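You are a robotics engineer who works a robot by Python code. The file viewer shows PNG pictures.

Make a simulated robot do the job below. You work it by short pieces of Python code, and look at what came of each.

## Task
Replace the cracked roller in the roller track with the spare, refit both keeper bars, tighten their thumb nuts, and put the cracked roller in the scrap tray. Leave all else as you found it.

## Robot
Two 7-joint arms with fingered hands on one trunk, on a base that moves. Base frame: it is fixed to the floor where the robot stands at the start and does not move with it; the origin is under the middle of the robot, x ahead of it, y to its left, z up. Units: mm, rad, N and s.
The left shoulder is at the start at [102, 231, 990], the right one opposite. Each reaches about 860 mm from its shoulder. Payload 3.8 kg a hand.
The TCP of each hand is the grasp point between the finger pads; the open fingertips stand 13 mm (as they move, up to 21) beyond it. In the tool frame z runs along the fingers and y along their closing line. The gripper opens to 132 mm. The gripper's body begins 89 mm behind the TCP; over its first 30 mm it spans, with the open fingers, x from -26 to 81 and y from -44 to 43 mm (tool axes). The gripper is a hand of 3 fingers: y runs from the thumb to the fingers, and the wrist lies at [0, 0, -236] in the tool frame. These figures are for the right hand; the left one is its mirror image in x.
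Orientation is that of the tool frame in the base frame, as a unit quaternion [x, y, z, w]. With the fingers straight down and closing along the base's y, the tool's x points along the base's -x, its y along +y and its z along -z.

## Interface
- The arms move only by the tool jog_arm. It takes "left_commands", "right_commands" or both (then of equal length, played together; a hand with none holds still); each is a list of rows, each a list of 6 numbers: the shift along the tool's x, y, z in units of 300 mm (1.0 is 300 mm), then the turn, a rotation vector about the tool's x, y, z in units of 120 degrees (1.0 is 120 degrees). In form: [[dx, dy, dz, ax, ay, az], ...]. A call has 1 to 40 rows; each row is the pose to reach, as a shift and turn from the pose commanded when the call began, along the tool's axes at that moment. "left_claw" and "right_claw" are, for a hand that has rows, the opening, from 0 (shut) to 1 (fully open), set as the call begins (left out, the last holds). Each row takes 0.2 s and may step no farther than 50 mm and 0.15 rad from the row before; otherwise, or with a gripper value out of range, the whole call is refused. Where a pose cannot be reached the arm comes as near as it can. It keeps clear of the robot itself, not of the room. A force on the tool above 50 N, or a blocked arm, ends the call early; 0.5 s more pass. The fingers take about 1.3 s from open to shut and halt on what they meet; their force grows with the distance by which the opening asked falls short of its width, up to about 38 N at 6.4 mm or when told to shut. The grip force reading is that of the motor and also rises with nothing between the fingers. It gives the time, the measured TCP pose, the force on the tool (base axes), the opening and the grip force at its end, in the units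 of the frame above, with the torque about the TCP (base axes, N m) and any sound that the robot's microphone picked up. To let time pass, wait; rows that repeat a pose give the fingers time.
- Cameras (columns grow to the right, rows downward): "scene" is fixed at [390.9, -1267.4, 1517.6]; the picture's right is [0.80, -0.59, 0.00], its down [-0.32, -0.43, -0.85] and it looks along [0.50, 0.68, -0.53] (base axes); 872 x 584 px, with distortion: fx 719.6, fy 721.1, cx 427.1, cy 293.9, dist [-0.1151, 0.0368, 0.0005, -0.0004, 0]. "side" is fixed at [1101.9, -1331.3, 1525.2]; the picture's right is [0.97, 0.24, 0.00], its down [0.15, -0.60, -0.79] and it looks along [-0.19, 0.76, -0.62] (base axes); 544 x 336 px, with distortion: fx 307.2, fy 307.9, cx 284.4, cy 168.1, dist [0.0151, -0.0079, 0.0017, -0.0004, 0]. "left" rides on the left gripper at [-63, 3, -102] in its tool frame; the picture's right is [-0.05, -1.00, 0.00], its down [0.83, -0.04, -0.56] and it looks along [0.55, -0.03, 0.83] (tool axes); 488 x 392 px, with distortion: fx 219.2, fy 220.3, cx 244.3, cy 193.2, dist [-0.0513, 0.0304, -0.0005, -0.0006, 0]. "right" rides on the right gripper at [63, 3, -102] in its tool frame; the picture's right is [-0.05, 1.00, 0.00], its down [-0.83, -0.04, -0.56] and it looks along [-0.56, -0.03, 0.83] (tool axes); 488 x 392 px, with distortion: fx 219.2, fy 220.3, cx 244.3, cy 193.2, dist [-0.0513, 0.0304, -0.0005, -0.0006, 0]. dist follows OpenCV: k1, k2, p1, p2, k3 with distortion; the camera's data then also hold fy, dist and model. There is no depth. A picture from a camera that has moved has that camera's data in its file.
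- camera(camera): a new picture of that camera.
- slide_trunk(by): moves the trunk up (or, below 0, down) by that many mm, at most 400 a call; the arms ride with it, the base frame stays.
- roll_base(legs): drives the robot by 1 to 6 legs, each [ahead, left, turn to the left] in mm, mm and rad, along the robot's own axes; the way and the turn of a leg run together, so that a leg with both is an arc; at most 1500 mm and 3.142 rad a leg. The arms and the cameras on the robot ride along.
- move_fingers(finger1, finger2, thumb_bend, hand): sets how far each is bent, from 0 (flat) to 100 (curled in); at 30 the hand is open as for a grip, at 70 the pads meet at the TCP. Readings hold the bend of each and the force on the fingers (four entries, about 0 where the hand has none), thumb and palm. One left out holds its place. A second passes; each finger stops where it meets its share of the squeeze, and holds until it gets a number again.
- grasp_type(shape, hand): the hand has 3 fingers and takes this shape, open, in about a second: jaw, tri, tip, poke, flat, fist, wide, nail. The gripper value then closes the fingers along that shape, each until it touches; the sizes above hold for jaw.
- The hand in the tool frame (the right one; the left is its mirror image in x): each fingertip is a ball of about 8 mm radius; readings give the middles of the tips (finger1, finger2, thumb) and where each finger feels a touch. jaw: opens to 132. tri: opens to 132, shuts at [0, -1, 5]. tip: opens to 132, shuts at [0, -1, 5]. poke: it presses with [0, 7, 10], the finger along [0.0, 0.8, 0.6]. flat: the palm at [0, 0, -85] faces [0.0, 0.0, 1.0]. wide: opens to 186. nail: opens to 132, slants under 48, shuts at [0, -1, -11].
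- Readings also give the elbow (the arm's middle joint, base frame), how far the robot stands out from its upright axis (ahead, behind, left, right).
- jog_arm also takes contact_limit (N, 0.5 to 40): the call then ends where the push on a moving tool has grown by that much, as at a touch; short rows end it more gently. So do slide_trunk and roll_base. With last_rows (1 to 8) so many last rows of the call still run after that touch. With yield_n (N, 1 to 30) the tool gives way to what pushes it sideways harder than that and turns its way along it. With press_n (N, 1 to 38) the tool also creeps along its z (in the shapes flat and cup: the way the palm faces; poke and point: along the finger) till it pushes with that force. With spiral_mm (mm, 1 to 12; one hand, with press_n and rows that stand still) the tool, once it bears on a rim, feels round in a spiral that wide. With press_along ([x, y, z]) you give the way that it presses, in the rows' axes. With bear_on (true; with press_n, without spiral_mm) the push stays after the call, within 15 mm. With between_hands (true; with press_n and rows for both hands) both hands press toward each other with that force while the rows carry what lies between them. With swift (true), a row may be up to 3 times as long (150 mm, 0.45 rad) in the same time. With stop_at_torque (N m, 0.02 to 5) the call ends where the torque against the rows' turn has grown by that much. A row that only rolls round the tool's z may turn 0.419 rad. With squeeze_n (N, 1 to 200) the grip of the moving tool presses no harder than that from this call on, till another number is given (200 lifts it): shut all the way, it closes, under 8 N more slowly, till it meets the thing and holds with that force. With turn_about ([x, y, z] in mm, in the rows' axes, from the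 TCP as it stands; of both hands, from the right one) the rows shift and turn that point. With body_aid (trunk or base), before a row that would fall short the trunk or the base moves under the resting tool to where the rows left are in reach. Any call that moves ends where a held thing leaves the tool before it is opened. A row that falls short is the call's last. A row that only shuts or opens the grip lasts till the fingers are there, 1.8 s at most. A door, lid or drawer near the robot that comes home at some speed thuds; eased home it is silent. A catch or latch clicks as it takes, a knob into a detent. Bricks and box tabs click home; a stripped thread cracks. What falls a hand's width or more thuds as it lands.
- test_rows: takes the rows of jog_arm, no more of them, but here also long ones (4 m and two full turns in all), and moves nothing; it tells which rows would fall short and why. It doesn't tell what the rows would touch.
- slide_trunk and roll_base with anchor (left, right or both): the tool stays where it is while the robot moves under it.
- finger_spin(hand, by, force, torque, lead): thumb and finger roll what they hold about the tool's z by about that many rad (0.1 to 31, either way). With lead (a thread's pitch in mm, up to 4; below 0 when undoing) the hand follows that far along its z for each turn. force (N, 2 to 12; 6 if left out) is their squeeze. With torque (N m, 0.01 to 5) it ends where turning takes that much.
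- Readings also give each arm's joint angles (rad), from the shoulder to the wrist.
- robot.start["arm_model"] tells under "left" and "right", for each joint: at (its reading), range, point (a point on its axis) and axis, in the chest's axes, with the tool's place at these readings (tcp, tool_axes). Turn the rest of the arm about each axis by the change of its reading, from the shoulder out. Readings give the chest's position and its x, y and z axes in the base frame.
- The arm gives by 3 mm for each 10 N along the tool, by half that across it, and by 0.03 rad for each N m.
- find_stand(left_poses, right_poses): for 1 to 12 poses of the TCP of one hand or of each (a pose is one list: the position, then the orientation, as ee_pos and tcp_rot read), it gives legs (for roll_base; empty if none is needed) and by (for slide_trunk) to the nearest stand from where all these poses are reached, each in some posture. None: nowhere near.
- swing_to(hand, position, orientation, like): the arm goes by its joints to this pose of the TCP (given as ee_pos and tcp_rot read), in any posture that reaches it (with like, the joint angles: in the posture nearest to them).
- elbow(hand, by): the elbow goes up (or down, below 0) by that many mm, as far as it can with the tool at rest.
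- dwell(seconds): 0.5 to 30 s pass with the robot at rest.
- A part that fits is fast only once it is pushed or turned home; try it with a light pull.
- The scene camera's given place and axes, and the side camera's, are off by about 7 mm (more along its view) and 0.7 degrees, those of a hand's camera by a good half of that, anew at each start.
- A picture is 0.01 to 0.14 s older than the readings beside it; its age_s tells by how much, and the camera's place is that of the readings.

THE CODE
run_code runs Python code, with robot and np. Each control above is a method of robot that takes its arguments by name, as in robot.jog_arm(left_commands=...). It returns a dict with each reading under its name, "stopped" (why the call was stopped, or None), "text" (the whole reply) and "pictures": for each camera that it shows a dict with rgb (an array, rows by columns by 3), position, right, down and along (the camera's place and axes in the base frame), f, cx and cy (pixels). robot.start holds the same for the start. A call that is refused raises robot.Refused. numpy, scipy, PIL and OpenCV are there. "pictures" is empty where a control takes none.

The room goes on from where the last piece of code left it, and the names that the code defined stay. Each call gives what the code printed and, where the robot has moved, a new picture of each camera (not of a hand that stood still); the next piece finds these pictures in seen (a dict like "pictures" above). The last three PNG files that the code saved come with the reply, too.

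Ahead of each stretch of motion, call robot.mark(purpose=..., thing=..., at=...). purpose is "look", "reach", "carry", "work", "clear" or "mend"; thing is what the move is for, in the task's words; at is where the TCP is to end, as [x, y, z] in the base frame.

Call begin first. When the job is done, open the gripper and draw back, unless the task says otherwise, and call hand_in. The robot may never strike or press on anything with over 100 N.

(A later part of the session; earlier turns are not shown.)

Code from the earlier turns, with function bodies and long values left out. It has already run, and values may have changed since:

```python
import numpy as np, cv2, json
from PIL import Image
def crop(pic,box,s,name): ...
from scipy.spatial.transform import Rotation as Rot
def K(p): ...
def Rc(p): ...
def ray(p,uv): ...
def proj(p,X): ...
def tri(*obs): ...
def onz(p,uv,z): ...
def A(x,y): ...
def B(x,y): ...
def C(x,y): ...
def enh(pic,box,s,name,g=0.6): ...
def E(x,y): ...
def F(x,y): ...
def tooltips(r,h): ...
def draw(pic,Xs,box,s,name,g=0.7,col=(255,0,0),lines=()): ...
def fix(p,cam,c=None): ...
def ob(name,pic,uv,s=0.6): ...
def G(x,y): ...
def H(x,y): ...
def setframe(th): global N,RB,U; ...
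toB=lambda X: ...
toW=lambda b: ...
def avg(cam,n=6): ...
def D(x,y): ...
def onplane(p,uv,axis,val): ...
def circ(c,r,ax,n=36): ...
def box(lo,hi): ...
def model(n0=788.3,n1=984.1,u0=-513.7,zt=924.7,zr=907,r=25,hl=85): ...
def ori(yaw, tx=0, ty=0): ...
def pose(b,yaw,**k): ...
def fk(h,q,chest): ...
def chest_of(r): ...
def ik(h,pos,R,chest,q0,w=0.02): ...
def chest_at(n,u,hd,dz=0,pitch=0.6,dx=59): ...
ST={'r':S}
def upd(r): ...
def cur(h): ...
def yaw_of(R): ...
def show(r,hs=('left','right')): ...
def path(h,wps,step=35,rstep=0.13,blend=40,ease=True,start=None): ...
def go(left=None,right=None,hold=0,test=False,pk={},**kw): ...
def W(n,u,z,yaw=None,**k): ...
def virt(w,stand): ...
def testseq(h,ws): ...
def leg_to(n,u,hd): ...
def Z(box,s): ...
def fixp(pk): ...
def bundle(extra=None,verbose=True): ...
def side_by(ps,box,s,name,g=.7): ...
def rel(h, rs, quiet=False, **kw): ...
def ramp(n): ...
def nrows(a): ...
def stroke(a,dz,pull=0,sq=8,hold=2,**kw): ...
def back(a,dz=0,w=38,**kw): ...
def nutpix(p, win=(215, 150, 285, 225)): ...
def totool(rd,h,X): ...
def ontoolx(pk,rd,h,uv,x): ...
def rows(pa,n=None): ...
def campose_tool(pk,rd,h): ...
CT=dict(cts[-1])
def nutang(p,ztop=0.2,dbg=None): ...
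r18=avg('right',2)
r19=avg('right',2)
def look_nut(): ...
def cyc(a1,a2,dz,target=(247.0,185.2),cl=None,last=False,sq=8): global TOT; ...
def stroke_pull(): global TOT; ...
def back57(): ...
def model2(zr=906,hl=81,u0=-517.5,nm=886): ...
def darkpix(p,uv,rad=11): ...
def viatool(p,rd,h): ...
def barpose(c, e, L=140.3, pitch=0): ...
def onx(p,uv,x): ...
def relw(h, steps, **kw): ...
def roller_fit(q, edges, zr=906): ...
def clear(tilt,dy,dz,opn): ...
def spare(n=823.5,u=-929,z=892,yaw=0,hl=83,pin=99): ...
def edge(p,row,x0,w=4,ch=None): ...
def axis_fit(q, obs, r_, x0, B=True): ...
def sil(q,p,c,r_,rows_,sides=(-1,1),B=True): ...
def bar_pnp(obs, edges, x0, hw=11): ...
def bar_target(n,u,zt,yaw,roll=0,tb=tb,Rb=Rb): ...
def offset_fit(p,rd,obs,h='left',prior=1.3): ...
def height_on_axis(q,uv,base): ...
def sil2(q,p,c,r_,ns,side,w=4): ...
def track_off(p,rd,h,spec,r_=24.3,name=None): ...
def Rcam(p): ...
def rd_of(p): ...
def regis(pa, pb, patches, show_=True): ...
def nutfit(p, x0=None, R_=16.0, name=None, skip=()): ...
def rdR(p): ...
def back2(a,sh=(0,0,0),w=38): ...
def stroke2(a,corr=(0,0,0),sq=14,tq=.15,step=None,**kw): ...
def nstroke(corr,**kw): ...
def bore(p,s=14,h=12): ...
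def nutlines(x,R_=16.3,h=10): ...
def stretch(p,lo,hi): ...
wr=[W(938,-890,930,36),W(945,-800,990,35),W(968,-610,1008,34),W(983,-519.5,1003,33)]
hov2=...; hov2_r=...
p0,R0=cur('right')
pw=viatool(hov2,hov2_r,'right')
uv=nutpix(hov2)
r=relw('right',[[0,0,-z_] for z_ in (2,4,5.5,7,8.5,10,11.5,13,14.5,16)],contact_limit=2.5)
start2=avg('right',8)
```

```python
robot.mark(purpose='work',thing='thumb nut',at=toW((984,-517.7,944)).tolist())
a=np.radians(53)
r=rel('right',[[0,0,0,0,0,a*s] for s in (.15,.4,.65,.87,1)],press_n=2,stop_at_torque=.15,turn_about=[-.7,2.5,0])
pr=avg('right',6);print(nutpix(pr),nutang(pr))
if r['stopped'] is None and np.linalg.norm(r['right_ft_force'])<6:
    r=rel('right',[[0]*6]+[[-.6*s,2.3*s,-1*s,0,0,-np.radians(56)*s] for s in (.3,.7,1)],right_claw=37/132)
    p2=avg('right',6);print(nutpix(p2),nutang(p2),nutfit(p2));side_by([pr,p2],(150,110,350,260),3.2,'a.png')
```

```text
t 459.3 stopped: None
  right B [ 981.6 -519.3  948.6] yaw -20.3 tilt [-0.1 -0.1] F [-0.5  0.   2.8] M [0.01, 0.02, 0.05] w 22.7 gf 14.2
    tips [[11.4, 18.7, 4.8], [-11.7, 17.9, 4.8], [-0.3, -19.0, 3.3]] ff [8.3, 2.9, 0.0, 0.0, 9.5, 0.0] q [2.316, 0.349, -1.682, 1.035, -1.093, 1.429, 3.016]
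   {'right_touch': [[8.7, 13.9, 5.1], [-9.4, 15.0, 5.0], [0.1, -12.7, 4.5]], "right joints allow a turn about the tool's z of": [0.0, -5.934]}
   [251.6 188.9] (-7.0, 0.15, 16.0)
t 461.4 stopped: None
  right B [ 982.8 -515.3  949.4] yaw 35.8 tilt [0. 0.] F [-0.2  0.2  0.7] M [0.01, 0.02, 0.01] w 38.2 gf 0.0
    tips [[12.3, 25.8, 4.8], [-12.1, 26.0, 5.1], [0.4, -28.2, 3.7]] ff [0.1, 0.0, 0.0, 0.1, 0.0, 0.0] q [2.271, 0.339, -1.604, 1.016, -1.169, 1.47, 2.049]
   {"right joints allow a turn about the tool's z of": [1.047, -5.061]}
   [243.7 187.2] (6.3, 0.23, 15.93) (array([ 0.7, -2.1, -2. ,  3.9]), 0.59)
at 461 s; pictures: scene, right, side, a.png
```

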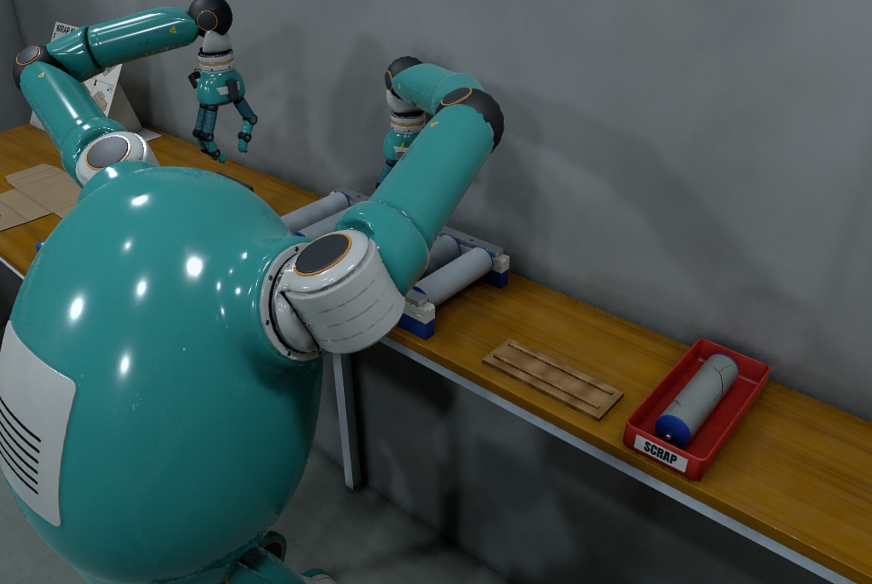

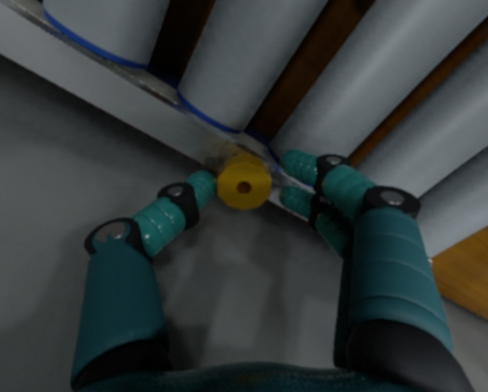

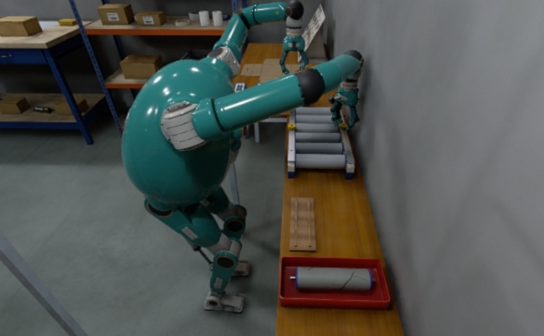

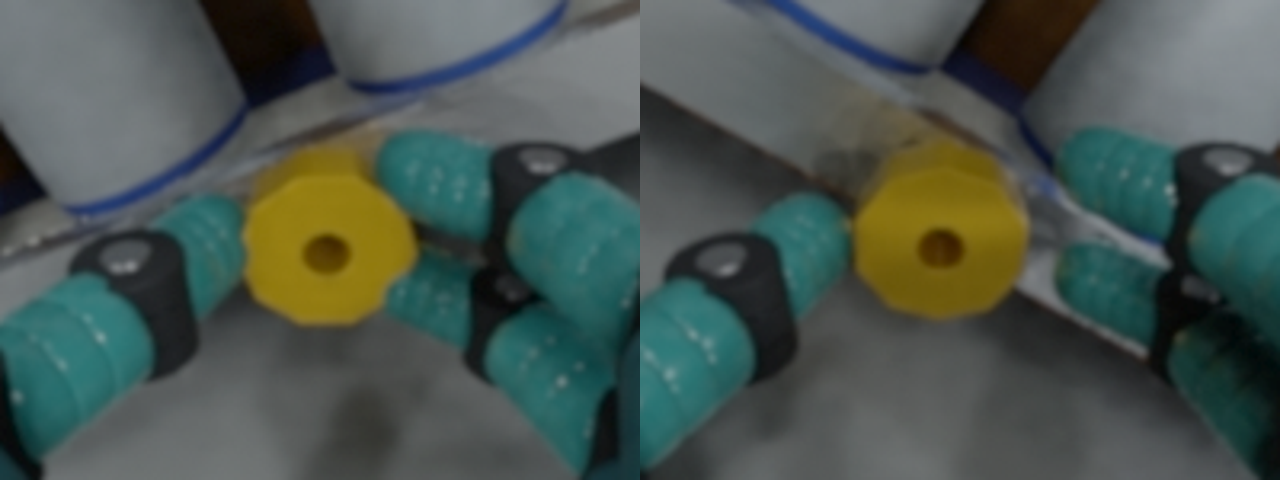

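```python
A57=np.radians(56);NCY=[1];ERR=[np.array([-.2,-2.0,0.])];BORES=[]
def tcyc(push=0.,sq=12,tq=.15,first=None,verbose=True):
    c=np.zeros(3) if first is None else np.array(first,float)
    pre=[[0]*6] if first is None else [list(c)+[0,0,0]]*2
    r=rel('right',pre+[[c[0],c[1],c[2]+(.17+push)*s,0,0,A57*s] for s in (.3,.7,1)],quiet=True,right_claw=0,squeeze_n=sq,stop_at_torque=tq)
    f=toB(r['right_ft_force']);m=toB(r['right_moment']);y1=yaw_of(cur('right')[1])[0];ff=r['right_finger forces'][4];NCY[0]+=1
    if r['stopped'] or np.linalg.norm(f)>9 or m[2]>.13:
        show(r,['right']);return False
    e=np.zeros(3) if first is not None else ERR[0]*.5*(np.abs(ERR[0])>.8)
    e=Rot.from_euler('z',-A57).apply(e)
    dy=np.radians(np.clip(y1+19.5,-1.5,1.5))*.5
    r=rel('right',[[0]*6]+[[e[0]*s,e[1]*s,(e[2]-push)*s,0,0,(-A57+dy)*s] for s in (.3,.7,1)],quiet=True,right_claw=37/132)
    p=avg('right',3);uv=nutpix(p);an=nutang(p);ERR[0]=onz(CT,uv,0)-onz(CT,(247.3,186.8),0);BORES.append(p)
    print(NCY[0],'t',r['clock'],'yaw %.0f %.0f'%(y1,yaw_of(cur('right')[1])[0]),'F',f,'Mz %.2f'%m[2],'grip',ff,'| B',toB(cur('right')[0]),'uv',uv,an,'F',toB(r['right_ft_force']),r['stopped'] or '')
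    return r['stopped'] is None and np.abs(ERR[0]).max()<3.2 and np.linalg.norm(r['right_ft_force'])<4
ok=tcyc(push=.6,first=(-.2,-1.9,0))
for i in range(5):
    if ok:ok=tcyc(push=.6)
Image.fromarray(np.hstack([bore(p_,s=8) for p_ in BORES[-6:]+[r19]])).save('b.png');side_by([BORES[0],BORES[-1]],(150,110,350,260),3.2,'a.png')
```

```text
2 t 465.1 yaw -20 37 F [-3.1  3.5 -0.2] Mz 0.05 grip 8.8 | B [ 983.9 -518.4  949. ] uv [249.3 187.1] (3.7, 0.12, 15.96) F [-0.1  0.   0.4] 
3 t 469.2 yaw -20 36 F [-3.5 -2.9  1.6] Mz 0.02 grip 12.4 | B [ 983.8 -518.8  947.4] uv [249.5 188.2] (-8.5, 0.35, 16.1) F [0.9 0.8 0.9] 
4 t 473.9 yaw -20 37 F [-1.7 -3.2  2.2] Mz 0.05 grip 11.5 | B [ 983.3 -518.3  948.2] uv [247.6 187.3] (-1.7, 0.17, 16.02) F [-0.5 -0.2 -0.3] 
5 t 477.9 yaw -20 37 F [-2.5 -2.2  0.1] Mz 0.05 grip 13.8 | B [ 984.5 -516.1  949. ] uv [247.9 184.1] (-16.8, 0.27, 15.86) F [ 0.4  0.3 -0.5] 
6 t 481.7 yaw -20 37 F [-1.4 -2.2  0.5] Mz 0.06 grip 11.8 | B [ 984.7 -517.8  947.2] uv [249.3 187.6] (-3.3, 0.24, 16.05) F [-0.8 -0.7 -0.1] 
7 t 485.5 yaw -19 37 F [0.5 0.7 0. ] Mz 0.03 grip 10.9 | B [ 981.8 -518.   946.5] uv [246.4 189.3] (12.8, 0.23, 16.1) F [-0.3  0.3  0.9]
at 486 s; pictures: scene, side, b.png, a.png
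```

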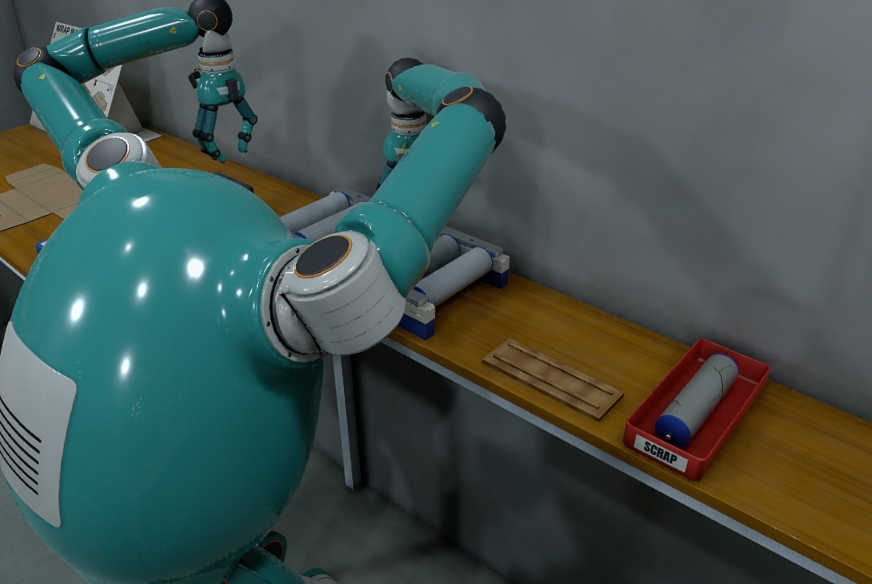

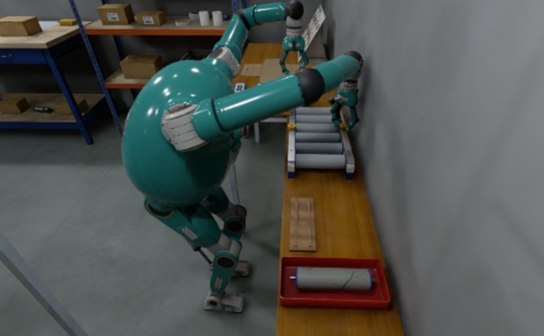

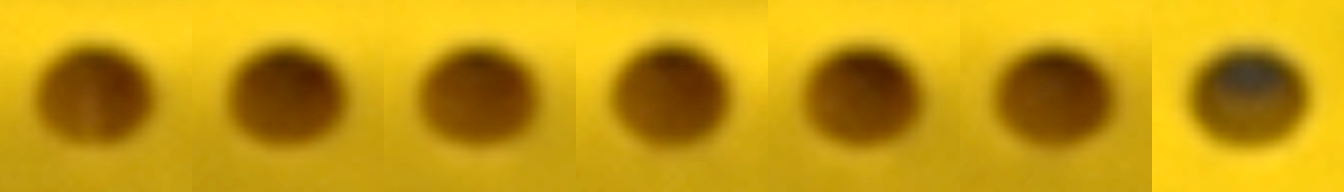

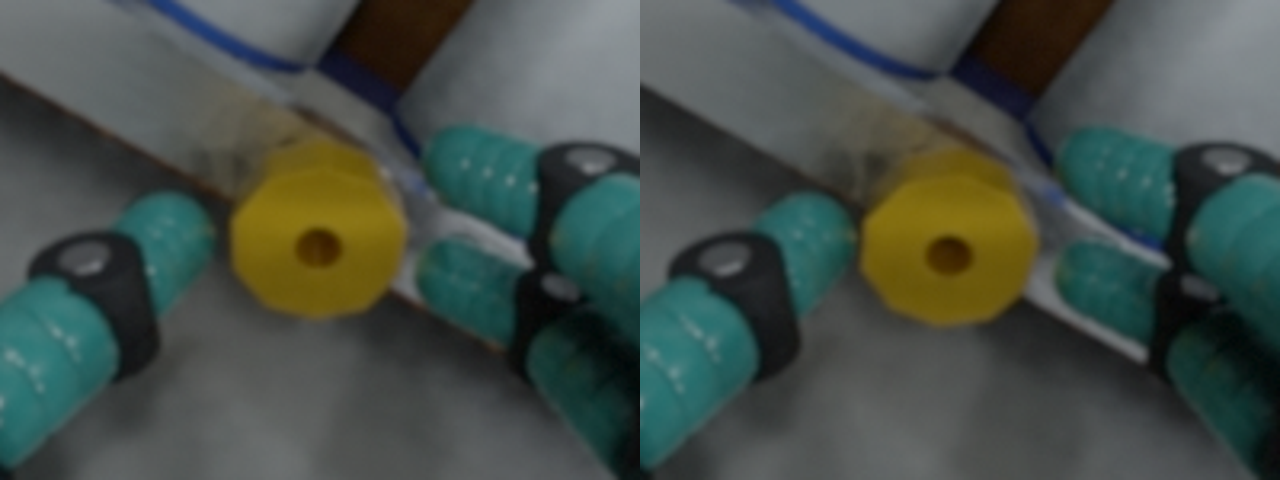

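```python
for i in range(8):
    if ok:ok=tcyc(push=.3)
p_=avg('right',10)
Image.fromarray(np.hstack([bore(q_,s=8) for q_ in [BORES[0]]+BORES[-7::2]+[p_,r19]])).save('b.png');side_by([BORES[0],p_],(150,110,350,260),3.2,'a.png');print(ok)
```

```text
8 t 489.4 yaw -20 37 F [-0.4 -0.4  0.7] Mz -0.02 grip 8.3 | B [ 983.5 -515.9  947. ] uv [246.8 185.8] (-10.8, 0.29, 16.0) F [ 0.4 -0.1 -0.2] 
9 t 493.2 yaw -20 37 F [ 1.  -2.7 -0.7] Mz 0.03 grip 9.2 | B [ 984.1 -518.   946.7] uv [246.3 185.8] (2.4, 0.12, 15.95) F [-1.1 -0.6  0.2] 
10 t 496.9 yaw -19 37 F [ 3.5  1.4 -1.6] Mz 0.01 grip 8.9 | B [ 984.7 -516.6  947.3] uv [246.  185.4] (-7.9, 0.24, 15.9) F [-0.1  0.1  0.4] 
11 t 500.8 yaw -19 37 F [ 1.5 -2.5  1. ] Mz 0.03 grip 10.9 | B [ 983.  -518.2  948.1] uv [246.8 187.9] (4.2, 0.18, 16.0) F [-0.1  0.3  0. ] 
12 t 504.8 yaw -19 37 F [0.7 1.  0.6] Mz 0.04 grip 6.0 | B [ 984.3 -517.7  946.6] uv [248.3 187.2] (5.2, 0.12, 16.06) F [ 1.   0.3 -1.1] 
13 t 508.3 yaw -19 37 F [-0.1 -0.8  0. ] Mz 0.04 grip 6.9 | B [ 983.7 -518.5  946.1] uv [247.2 188. ] (-11.0, 0.3, 16.08) F [-0.3 -0.3  0.1] 
14 t 512.5 yaw -20 37 F [3.1 1.1 1.5] Mz 0.05 grip 10.1 | B [ 982.9 -517.8  944.7] uv [247.3 188.3] (7.4, 0.21, 16.12) F [ 0.4  0.2 -0.6] 
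15 t 516.2 yaw -20 37 F [2.1 1.8 0.1] Mz 0.06 grip 8.5 | B [ 984.5 -518.1  945.3] uv [246.7 186.5] (8.5, 0.13, 15.96) F [-0.2  0.   0. ] 
True
at 516 s; pictures: scene, side, b.png, a.png
```

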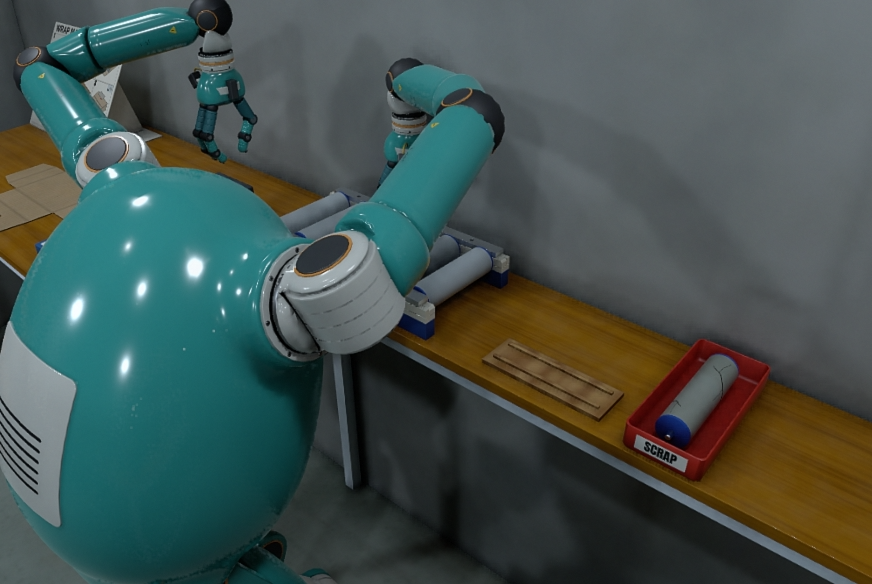

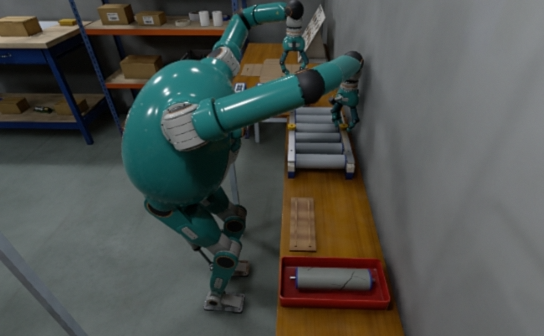

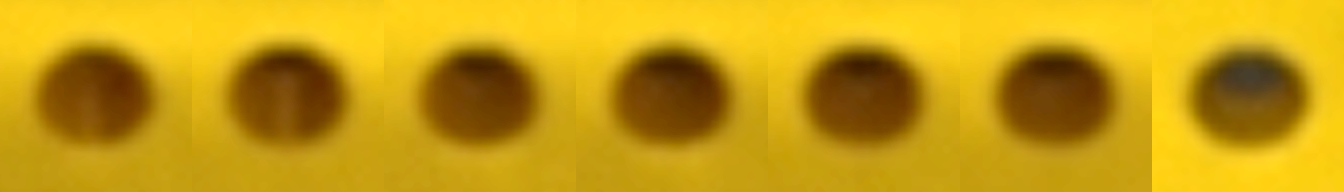

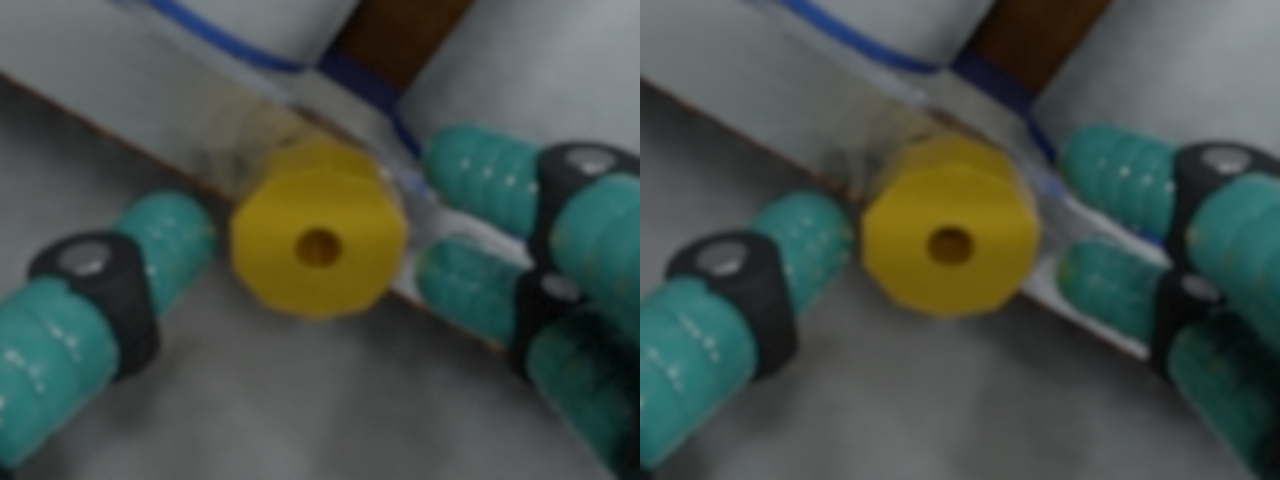

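```python
for i in range(10):
    if ok:ok=tcyc(push=.2,sq=14)
p_=avg('right',10)
Image.fromarray(np.hstack([bore(q_,s=8) for q_ in BORES[-11:-1:2]+[p_,r19]])).save('b.png');side_by([BORES[0],p_],(150,110,350,260),3.2,'a.png');print(ok)
```

```text
16 t 520.0 yaw -20 37 F [ 1.7 -2.4  0.3] Mz 0.03 grip 13.4 | B [ 983.5 -517.9  945.5] uv [247.4 187.1] (-8.5, 0.29, 16.03) F [-0.1 -0.1 -0.3] 
17 t 523.7 yaw -20 37 F [-0.5 -3.5  1.8] Mz 0.06 grip 11.8 | B [ 983.9 -516.7  945.4] uv [245.7 186.8] (3.4, 0.14, 16.11) F [-0.6  1.1  0.3] 
18 t 527.3 yaw -19 37 F [-1.2  0.5  0.5] Mz 0.04 grip 7.6 | B [ 984.4 -518.7  945.1] uv [248.2 187.4] (-6.4, 0.3, 16.07) F [ 0.1 -0.2 -1.1] 
19 t 531.0 yaw -20 37 F [-1.9 -1.6 -0.2] Mz 0.00 grip 13.0 | B [ 984.8 -517.1  945.2] uv [247.2 185.5] (2.8, 0.17, 16.03) F [0.1 1.6 0.7] 
20 t 534.6 yaw -20 37 F [ 2.9 -2.  -0.3] Mz 0.00 grip 13.8 | B [ 984.  -518.7  943.8] uv [248.6 187.7] (-11.2, 0.3, 16.2) F [-0.2  0.4  0.6] 
21 t 538.8 yaw -19 37 F [-1.7 -4.3  0.5] Mz 0.01 grip 14.6 | B [ 984.2 -517.3  945. ] uv [248.7 186.4] (-1.7, 0.21, 15.96) F [ 0.2 -0.  -0.9] 
22 t 542.6 yaw -19 37 F [ 0.4 -1.   0.5] Mz 0.02 grip 8.9 | B [ 982.6 -518.4  945.2] uv [246.3 188.8] (-1.1, 0.24, 16.04) F [ 0.9 -0.1 -0.7] 
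23 t 546.5 yaw -19 37 F [-2.2  2.2  0.1] Mz 0.05 grip 10.5 | B [ 985.6 -517.2  943.4] uv [248.4 186. ] (10.4, 0.14, 16.21) F [-0.2  1.8  0.5] 
24 t 550.3 yaw -20 37 F [ 3.1 -2.8 -0.4] Mz -0.01 grip 13.0 | B [ 985.2 -517.2  941.7] uv [248.9 186.5] (-13.2, 0.24, 16.23) F [-0.5  0.1  0.2] 
25 t 554.0 yaw -19 37 F [ 2.3 -2.7  0.5] Mz 0.07 grip 12.3 | B [ 985.7 -518.3  943.5] uv [248.  186.9] (-12.9, 0.26, 16.02) F [ 0.6 -0.1 -0.2] 
True
at 554 s; pictures: scene, side, b.png, a.png
```

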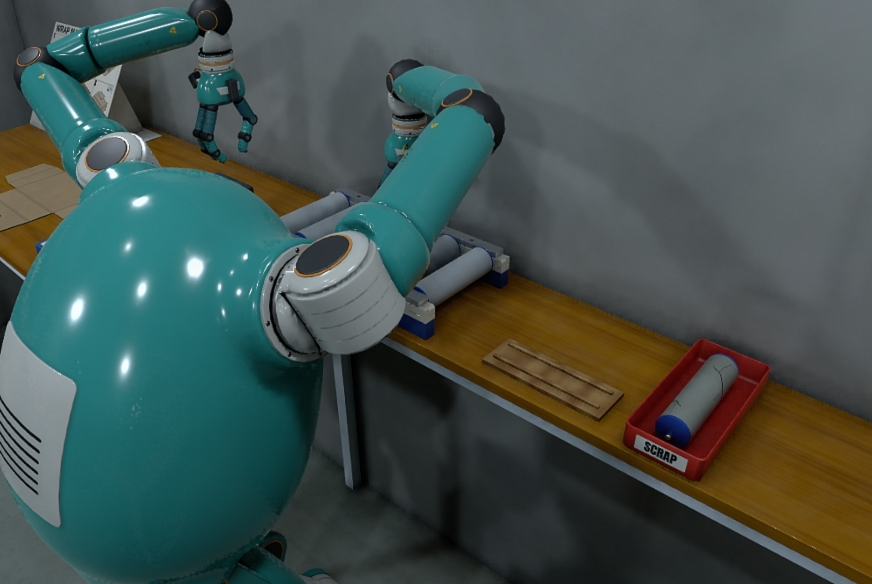

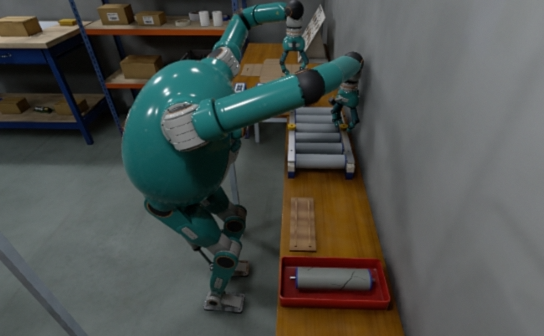

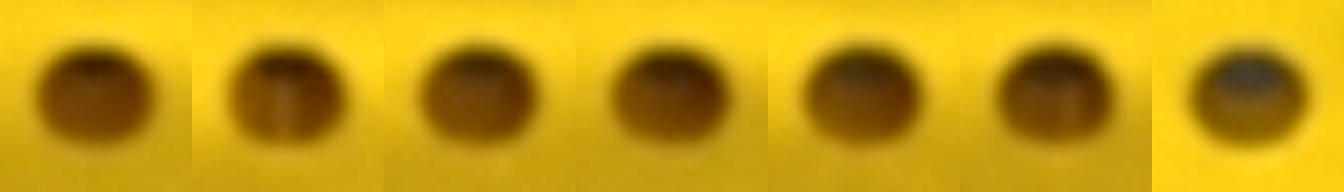

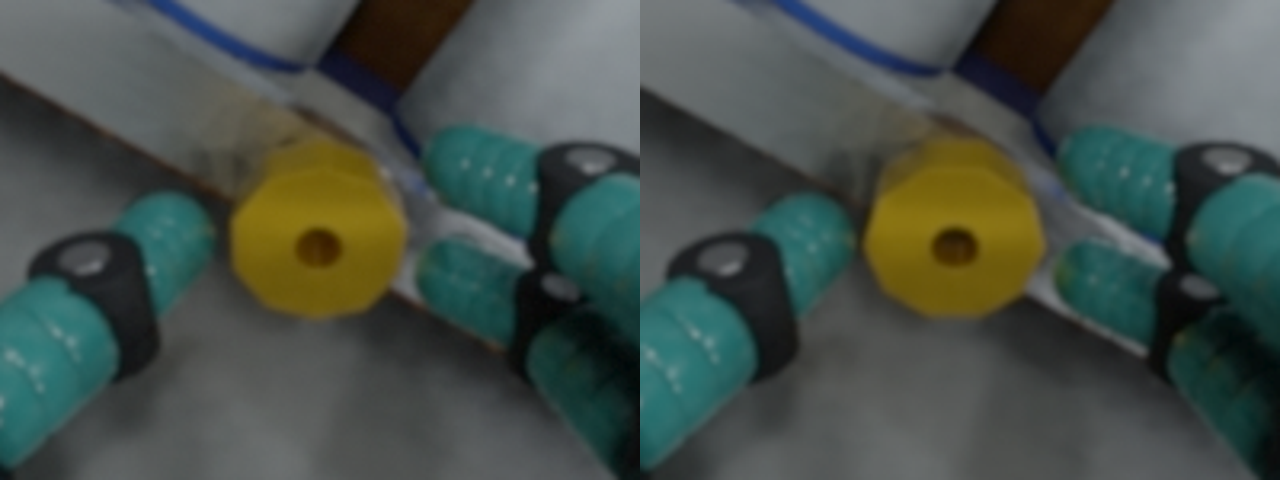

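```python
def tcyc(push=0.,sq=12,tq=.15,lead=.17,up=0.):
    r=rel('right',[[0]*6]+[[0,0,(lead+push)*s,0,0,A57*s] for s in (.3,.7,1)],quiet=True,right_claw=0,squeeze_n=sq,stop_at_torque=tq)
    f=toB(r['right_ft_force']);m=toB(r['right_moment']);y1=yaw_of(cur('right')[1])[0];ff=r['right_finger forces'][4];NCY[0]+=1
    if r['stopped'] or np.linalg.norm(f)>9 or m[2]>.13:
        show(r,['right']);return False
    e=ERR[0]*.5*(np.abs(ERR[0])>.8)
    e=Rot.from_euler('z',-A57).apply(e)
    dy=np.radians(np.clip(y1+19.5,-1.5,1.5))*.5
    r=rel('right',[[0]*6]+[[e[0]*s,e[1]*s,(-push-up)*s,0,0,(-A57+dy)*s] for s in (.3,.7,1)],quiet=True,right_claw=37/132)
    p=avg('right',3);uv=nutpix(p);an=nutang(p);ERR[0]=onz(CT,uv,0)-onz(CT,(247.3,186.8),0);BORES.append(p)
    print(NCY[0],'t',r['clock'],'yaw %.0f %.0f'%(y1,yaw_of(cur('right')[1])[0]),'F',f,'Mz %.2f'%m[2],'grip',ff,'| B',toB(cur('right')[0]),'uv',uv,an,'F',toB(r['right_ft_force']),r['stopped'] or '')
    return r['stopped'] is None and np.abs(ERR[0]).max()<3.2 and np.linalg.norm(r['right_ft_force'])<4
for i in range(9):
    if ok:ok=tcyc(sq=14,up=.2)
p_=avg('right',10)
Image.fromarray(np.hstack([bore(q_,s=8) for q_ in BORES[-5:]+[p_,r19]])).save('b.png');side_by([BORES[0],p_],(150,110,350,260),3.2,'a.png');print(ok)
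```

```text
26 t 558.1 yaw -19 37 F [-1.9 -4.2 -0.2] Mz 0.02 grip 14.1 | B [ 984.6 -517.6  942.5] uv [245.9 186.6] (-2.3, 0.21, 16.11) F [-0.1 -0.9  0.1] 
27 t 562.1 yaw -20 37 F [ 2.4  2.3 -0.1] Mz 0.04 grip 7.1 | B [ 983.1 -517.4  942.4] uv [248.4 186.2] (2.3, 0.18, 15.95) F [ 0.6 -0.7 -0.5] 
28 t 566.2 yaw -19 37 F [ 0.4 -1.6 -0.4] Mz 0.05 grip 13.0 | B [ 983.4 -518.5  943.2] uv [247.7 187.3] (-10.2, 0.31, 16.08) F [ 0.5 -0.7 -0.4] 
29 t 570.0 yaw -19 37 F [-2.  -2.4  2.2] Mz 0.02 grip 14.3 | B [ 983.6 -518.6  944. ] uv [246.5 185.9] (0.4, 0.22, 15.93) F [-0.2  0.5  0.6] 
30 t 573.5 yaw -19 37 F [ 0.  -0.3 -0.2] Mz 0.01 grip 8.6 | B [ 983.6 -517.7  943. ] uv [247.8 186.6] (-17.7, 0.2, 15.97) F [1.4 0.2 0.5] 
31 t 577.7 yaw -19 37 F [ 1.1 -2.4  0.4] Mz 0.04 grip 14.5 | B [ 984.9 -517.3  942.7] uv [248.9 185.8] (-1.4, 0.25, 15.93) F [-0.3  0.1 -0.1] 
32 t 582.2 yaw -19 37 F [ 1.2 -3.5  0.5] Mz 0.13 grip 14.0 | B [ 982.5 -517.   943.3] uv [246.4 186.8] (14.7, 0.13, 15.98) F [ 0.5 -0.5  0.1] 
t 584.4 stopped: stopped in row 4 (right hand): the torque grew by the amount asked; the commanded pose is now the measured one
  right B [ 982.8 -516.8  942.6] yaw -18.5 tilt [0.1 0.1] F [-0.4 -0.  -0.3] M [0.04, 0.0, 0.16] w 22.2 gf 13.8
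    tips [[11.6, 14.8, 4.8], [-12.4, 17.2, 4.8], [-0.4, -21.8, 4.0]] ff [9.1, 7.0, 0.1, 0.1, 12.5, 0.0] q [2.299, 0.34, -1.665, 1.025, -1.117, 1.431, 2.991]
   {'right_touch': [[7.8, 11.5, 5.2], [-9.2, 13.3, 5.0], [0.4, -15.8, 3.9]], "right joints allow a turn about the tool's z of": [0.0, -5.934], 'stopped in row 4 (right hand)': 'the torque grew by the amount asked; the commanded pose is now the measured one'}
   False
at 584 s; pictures: scene, right, side, b.png, a.png
```

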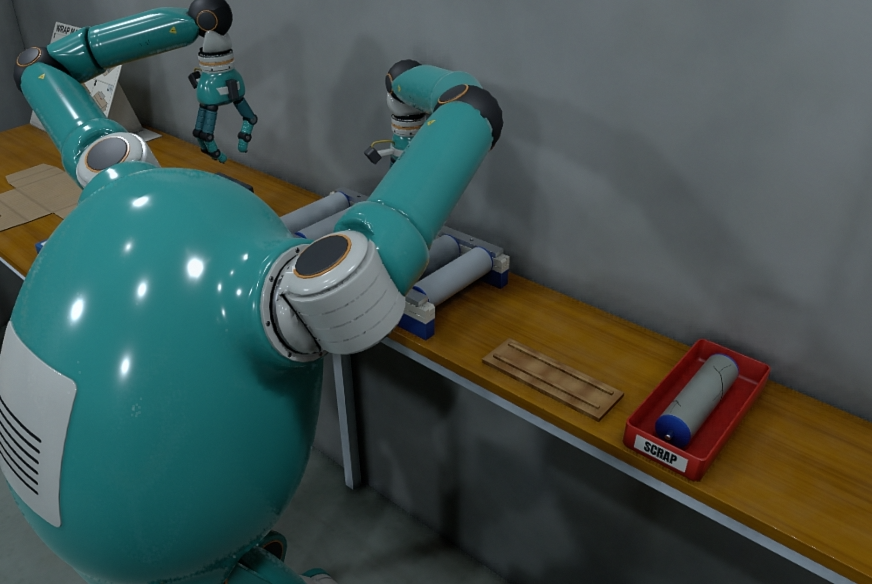

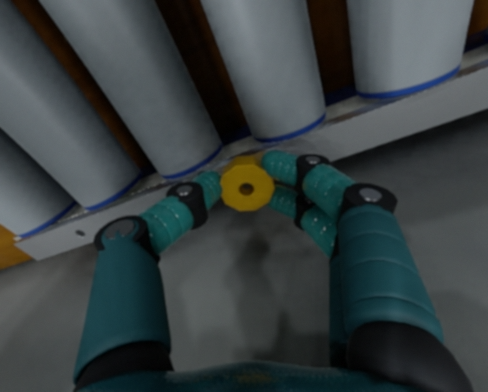

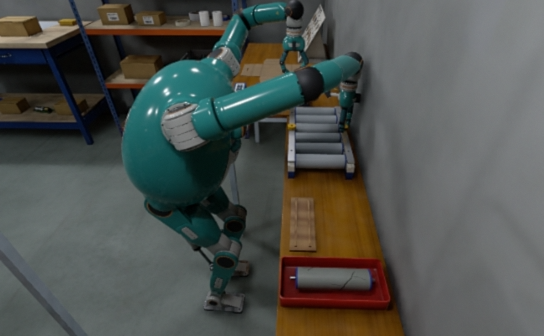

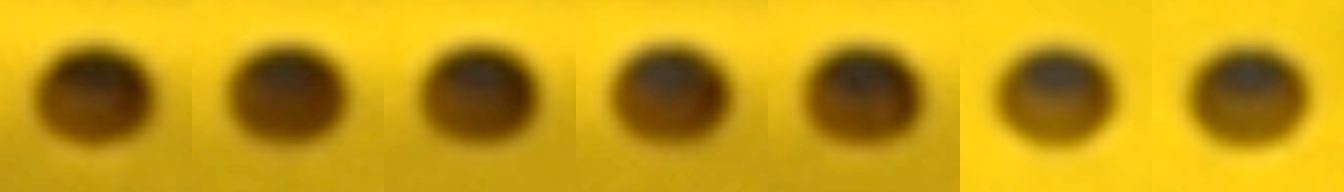

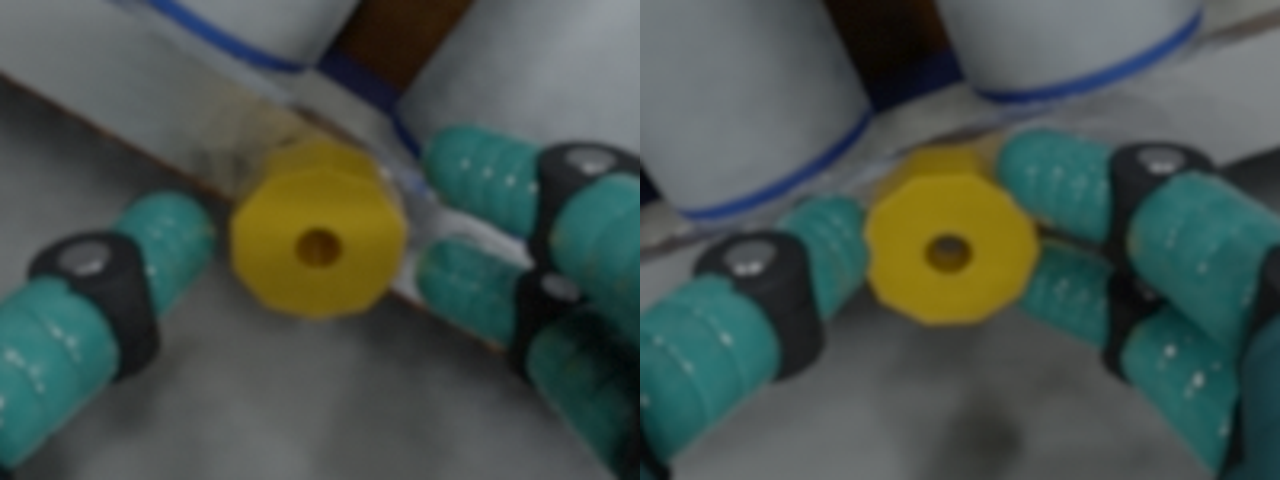

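```python
def ret():
    y1=yaw_of(cur('right')[1])[0];a=np.radians(36.5-y1);n=max(2,int(np.ceil(a/.36)))
    ss=(.3,.7,1) if n==3 else (.5,1)
    r=rel('right',[[0]*6]+[[0,0,-.3*s,0,0,-a*s] for s in ss],right_claw=37/132)
    p=avg('right',6);uv=nutpix(p);print('nut',uv,nutang(p));return p,onz(CT,uv,0)-onz(CT,(247.3,186.8),0)
def final(e,tq=.45):
    c=[e[0]*.7,e[1]*.7,0];y=yaw_of(cur('right')[1])[0];a=np.radians(y+19);n=int(np.ceil(a/.09))
    r=rel('right',[c+[0,0,0]]*4+[c+[0,0,a*k/n] for k in range(1,n+1)],right_claw=0,squeeze_n=25,stop_at_torque=tq)
    p=avg('right',6);print('nut',nutpix(p),nutang(p));return p
pA,e=ret()
if np.abs(e).max()<3:
    pB=final(e);side_by([pA,pB],(190,130,310,240),5.3,'a.png')
```

```text
t 586.5 stopped: None
  right B [ 984.6 -516.7  943.4] yaw 36.0 tilt [-0.   0.1] F [ 0.7 -0.5 -0.3] M [0.01, 0.01, 0.03] w 36.5 gf 0.2
    tips [[12.0, 26.2, 4.9], [-12.3, 26.4, 6.2], [0.1, -27.1, 4.5]] ff [0.1, 0.1, 0.1, 0.0, 0.1, 0.0] q [2.251, 0.342, -1.571, 1.019, -1.206, 1.48, 2.054]
   {"right joints allow a turn about the tool's z of": [1.047, -5.061]}
   nut [246.3 185.6] (-0.0, 0.23, 15.91)
t 593.3 stopped: None
  right B [ 982.3 -515.3  943.8] yaw -18.3 tilt [0.2 0.3] F [-2.1  1.8  0.9] M [0.05, -0.0, 0.37] w 23.2 gf 24.6
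    tips [[12.2, 13.5, 4.6], [-11.9, 17.0, 4.3], [1.1, -22.6, 3.1]] ff [15.5, 13.3, 0.0, 0.0, 22.5, 0.1] q [2.293, 0.347, -1.653, 1.037, -1.127, 1.429, 2.995]
   {'right_touch': [[8.6, 10.3, 4.6], [-8.6, 13.4, 5.0], [0.0, -16.4, 2.8]], "right joints allow a turn about the tool's z of": [0.0, -5.934]}
   nut [246.3 190.6] (14.5, 0.1, 16.1)
at 593 s; pictures: scene, side, a.png
```

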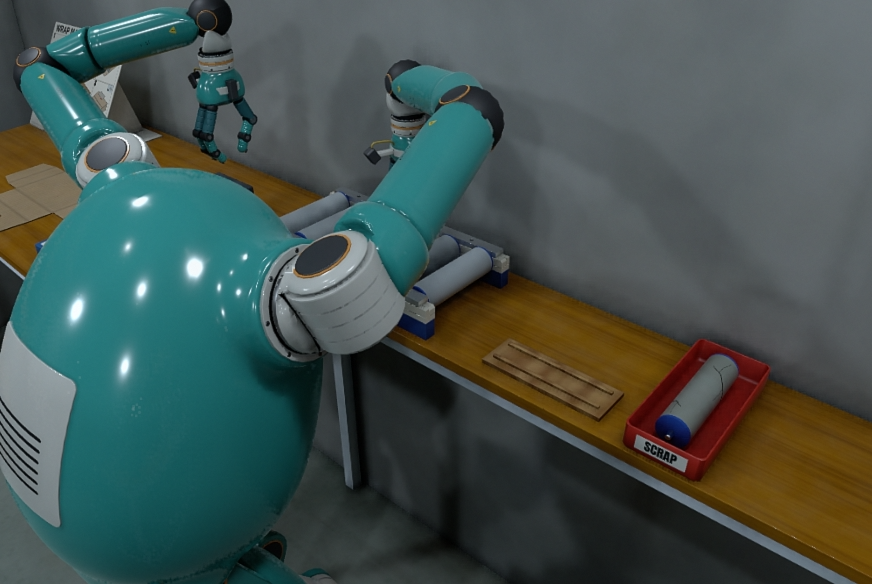

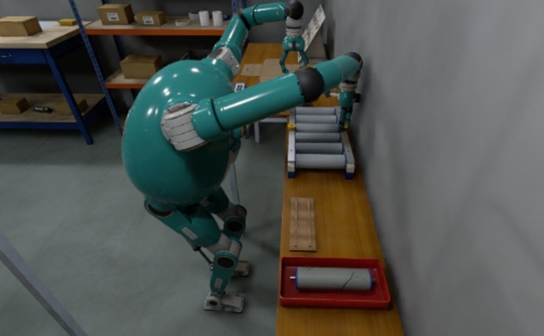

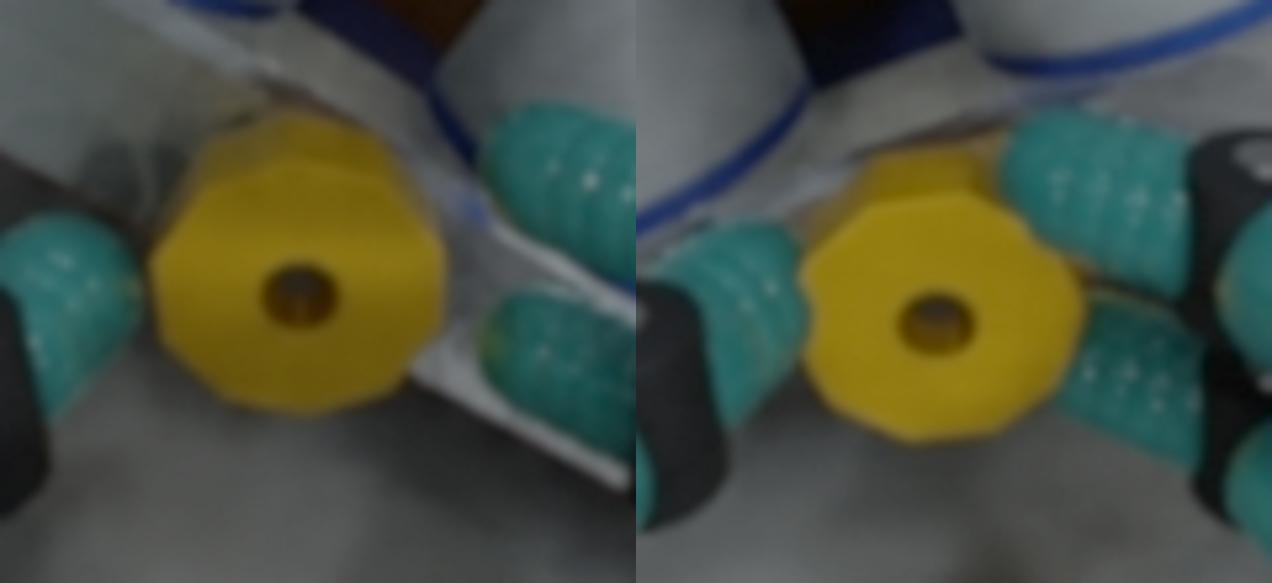

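```python
robot.mark(purpose='clear',thing='thumb nut',at=toW((860,-720,1080)).tolist())
r=relw('right',[[0,0,0]]+[[0,0,5],[0,0,18,0,0,3],[-6,0,36,0,0,9],[-20,-6,54,0,0,16]],right_claw=38/132)
farDone=avg('right',8)
r=go(right=[W(905,-600,1060,15),W(860,-720,1080,25)],right_claw=.7)
pr=avg('right',8);pl=avg('left',12);sd=avg('side',16);sc=avg('scene',8)
crop(pl,(200,130,430,392),4,'a.png');crop(sd,(260,90,400,320),4.5,'b.png');crop(pr,(0,0,488,392),2,'c.png')
```

```text
t 595.7 stopped: None
  right B [ 958.7 -521.5  996.4] yaw -3.0 tilt [-0.1  0.1] F [0.3 0.6 0.1] M [0.0, 0.01, -0.06] w 39.3 gf 0.1
    tips [[12.3, 26.4, 5.6], [-11.8, 26.9, 4.9], [0.5, -27.9, 3.4]] ff [0.0, 0.0, 0.0, 0.1, 0.0, 0.0] q [2.363, 0.414, -1.583, 1.127, -1.107, 1.513, 2.787]
   {"right joints allow a turn about the tool's z of": [0.698, -5.76]}
   t 597.9 stopped: None
  right B [ 864.6 -725.  1083.2] yaw 24.8 tilt [ 0.  -0.1] F [-0.7  0.2 -0.6] M [0.02, -0.0, -0.03] w 87.9 gf 0.0
    tips [[11.6, 53.7, 4.4], [-12.0, 53.1, 4.4], [0.2, -55.0, 4.1]] ff [0.1, 0.0, 0.1, 0.0, 0.0, 0.0] q [2.423, 1.131, -1.438, 1.881, -1.026, 1.646, 2.417]
   {"right joints allow a turn about the tool's z of": [0.698, -5.585]}
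at 598 s; pictures: scene, right, side, a.png, b.png, c.png
```

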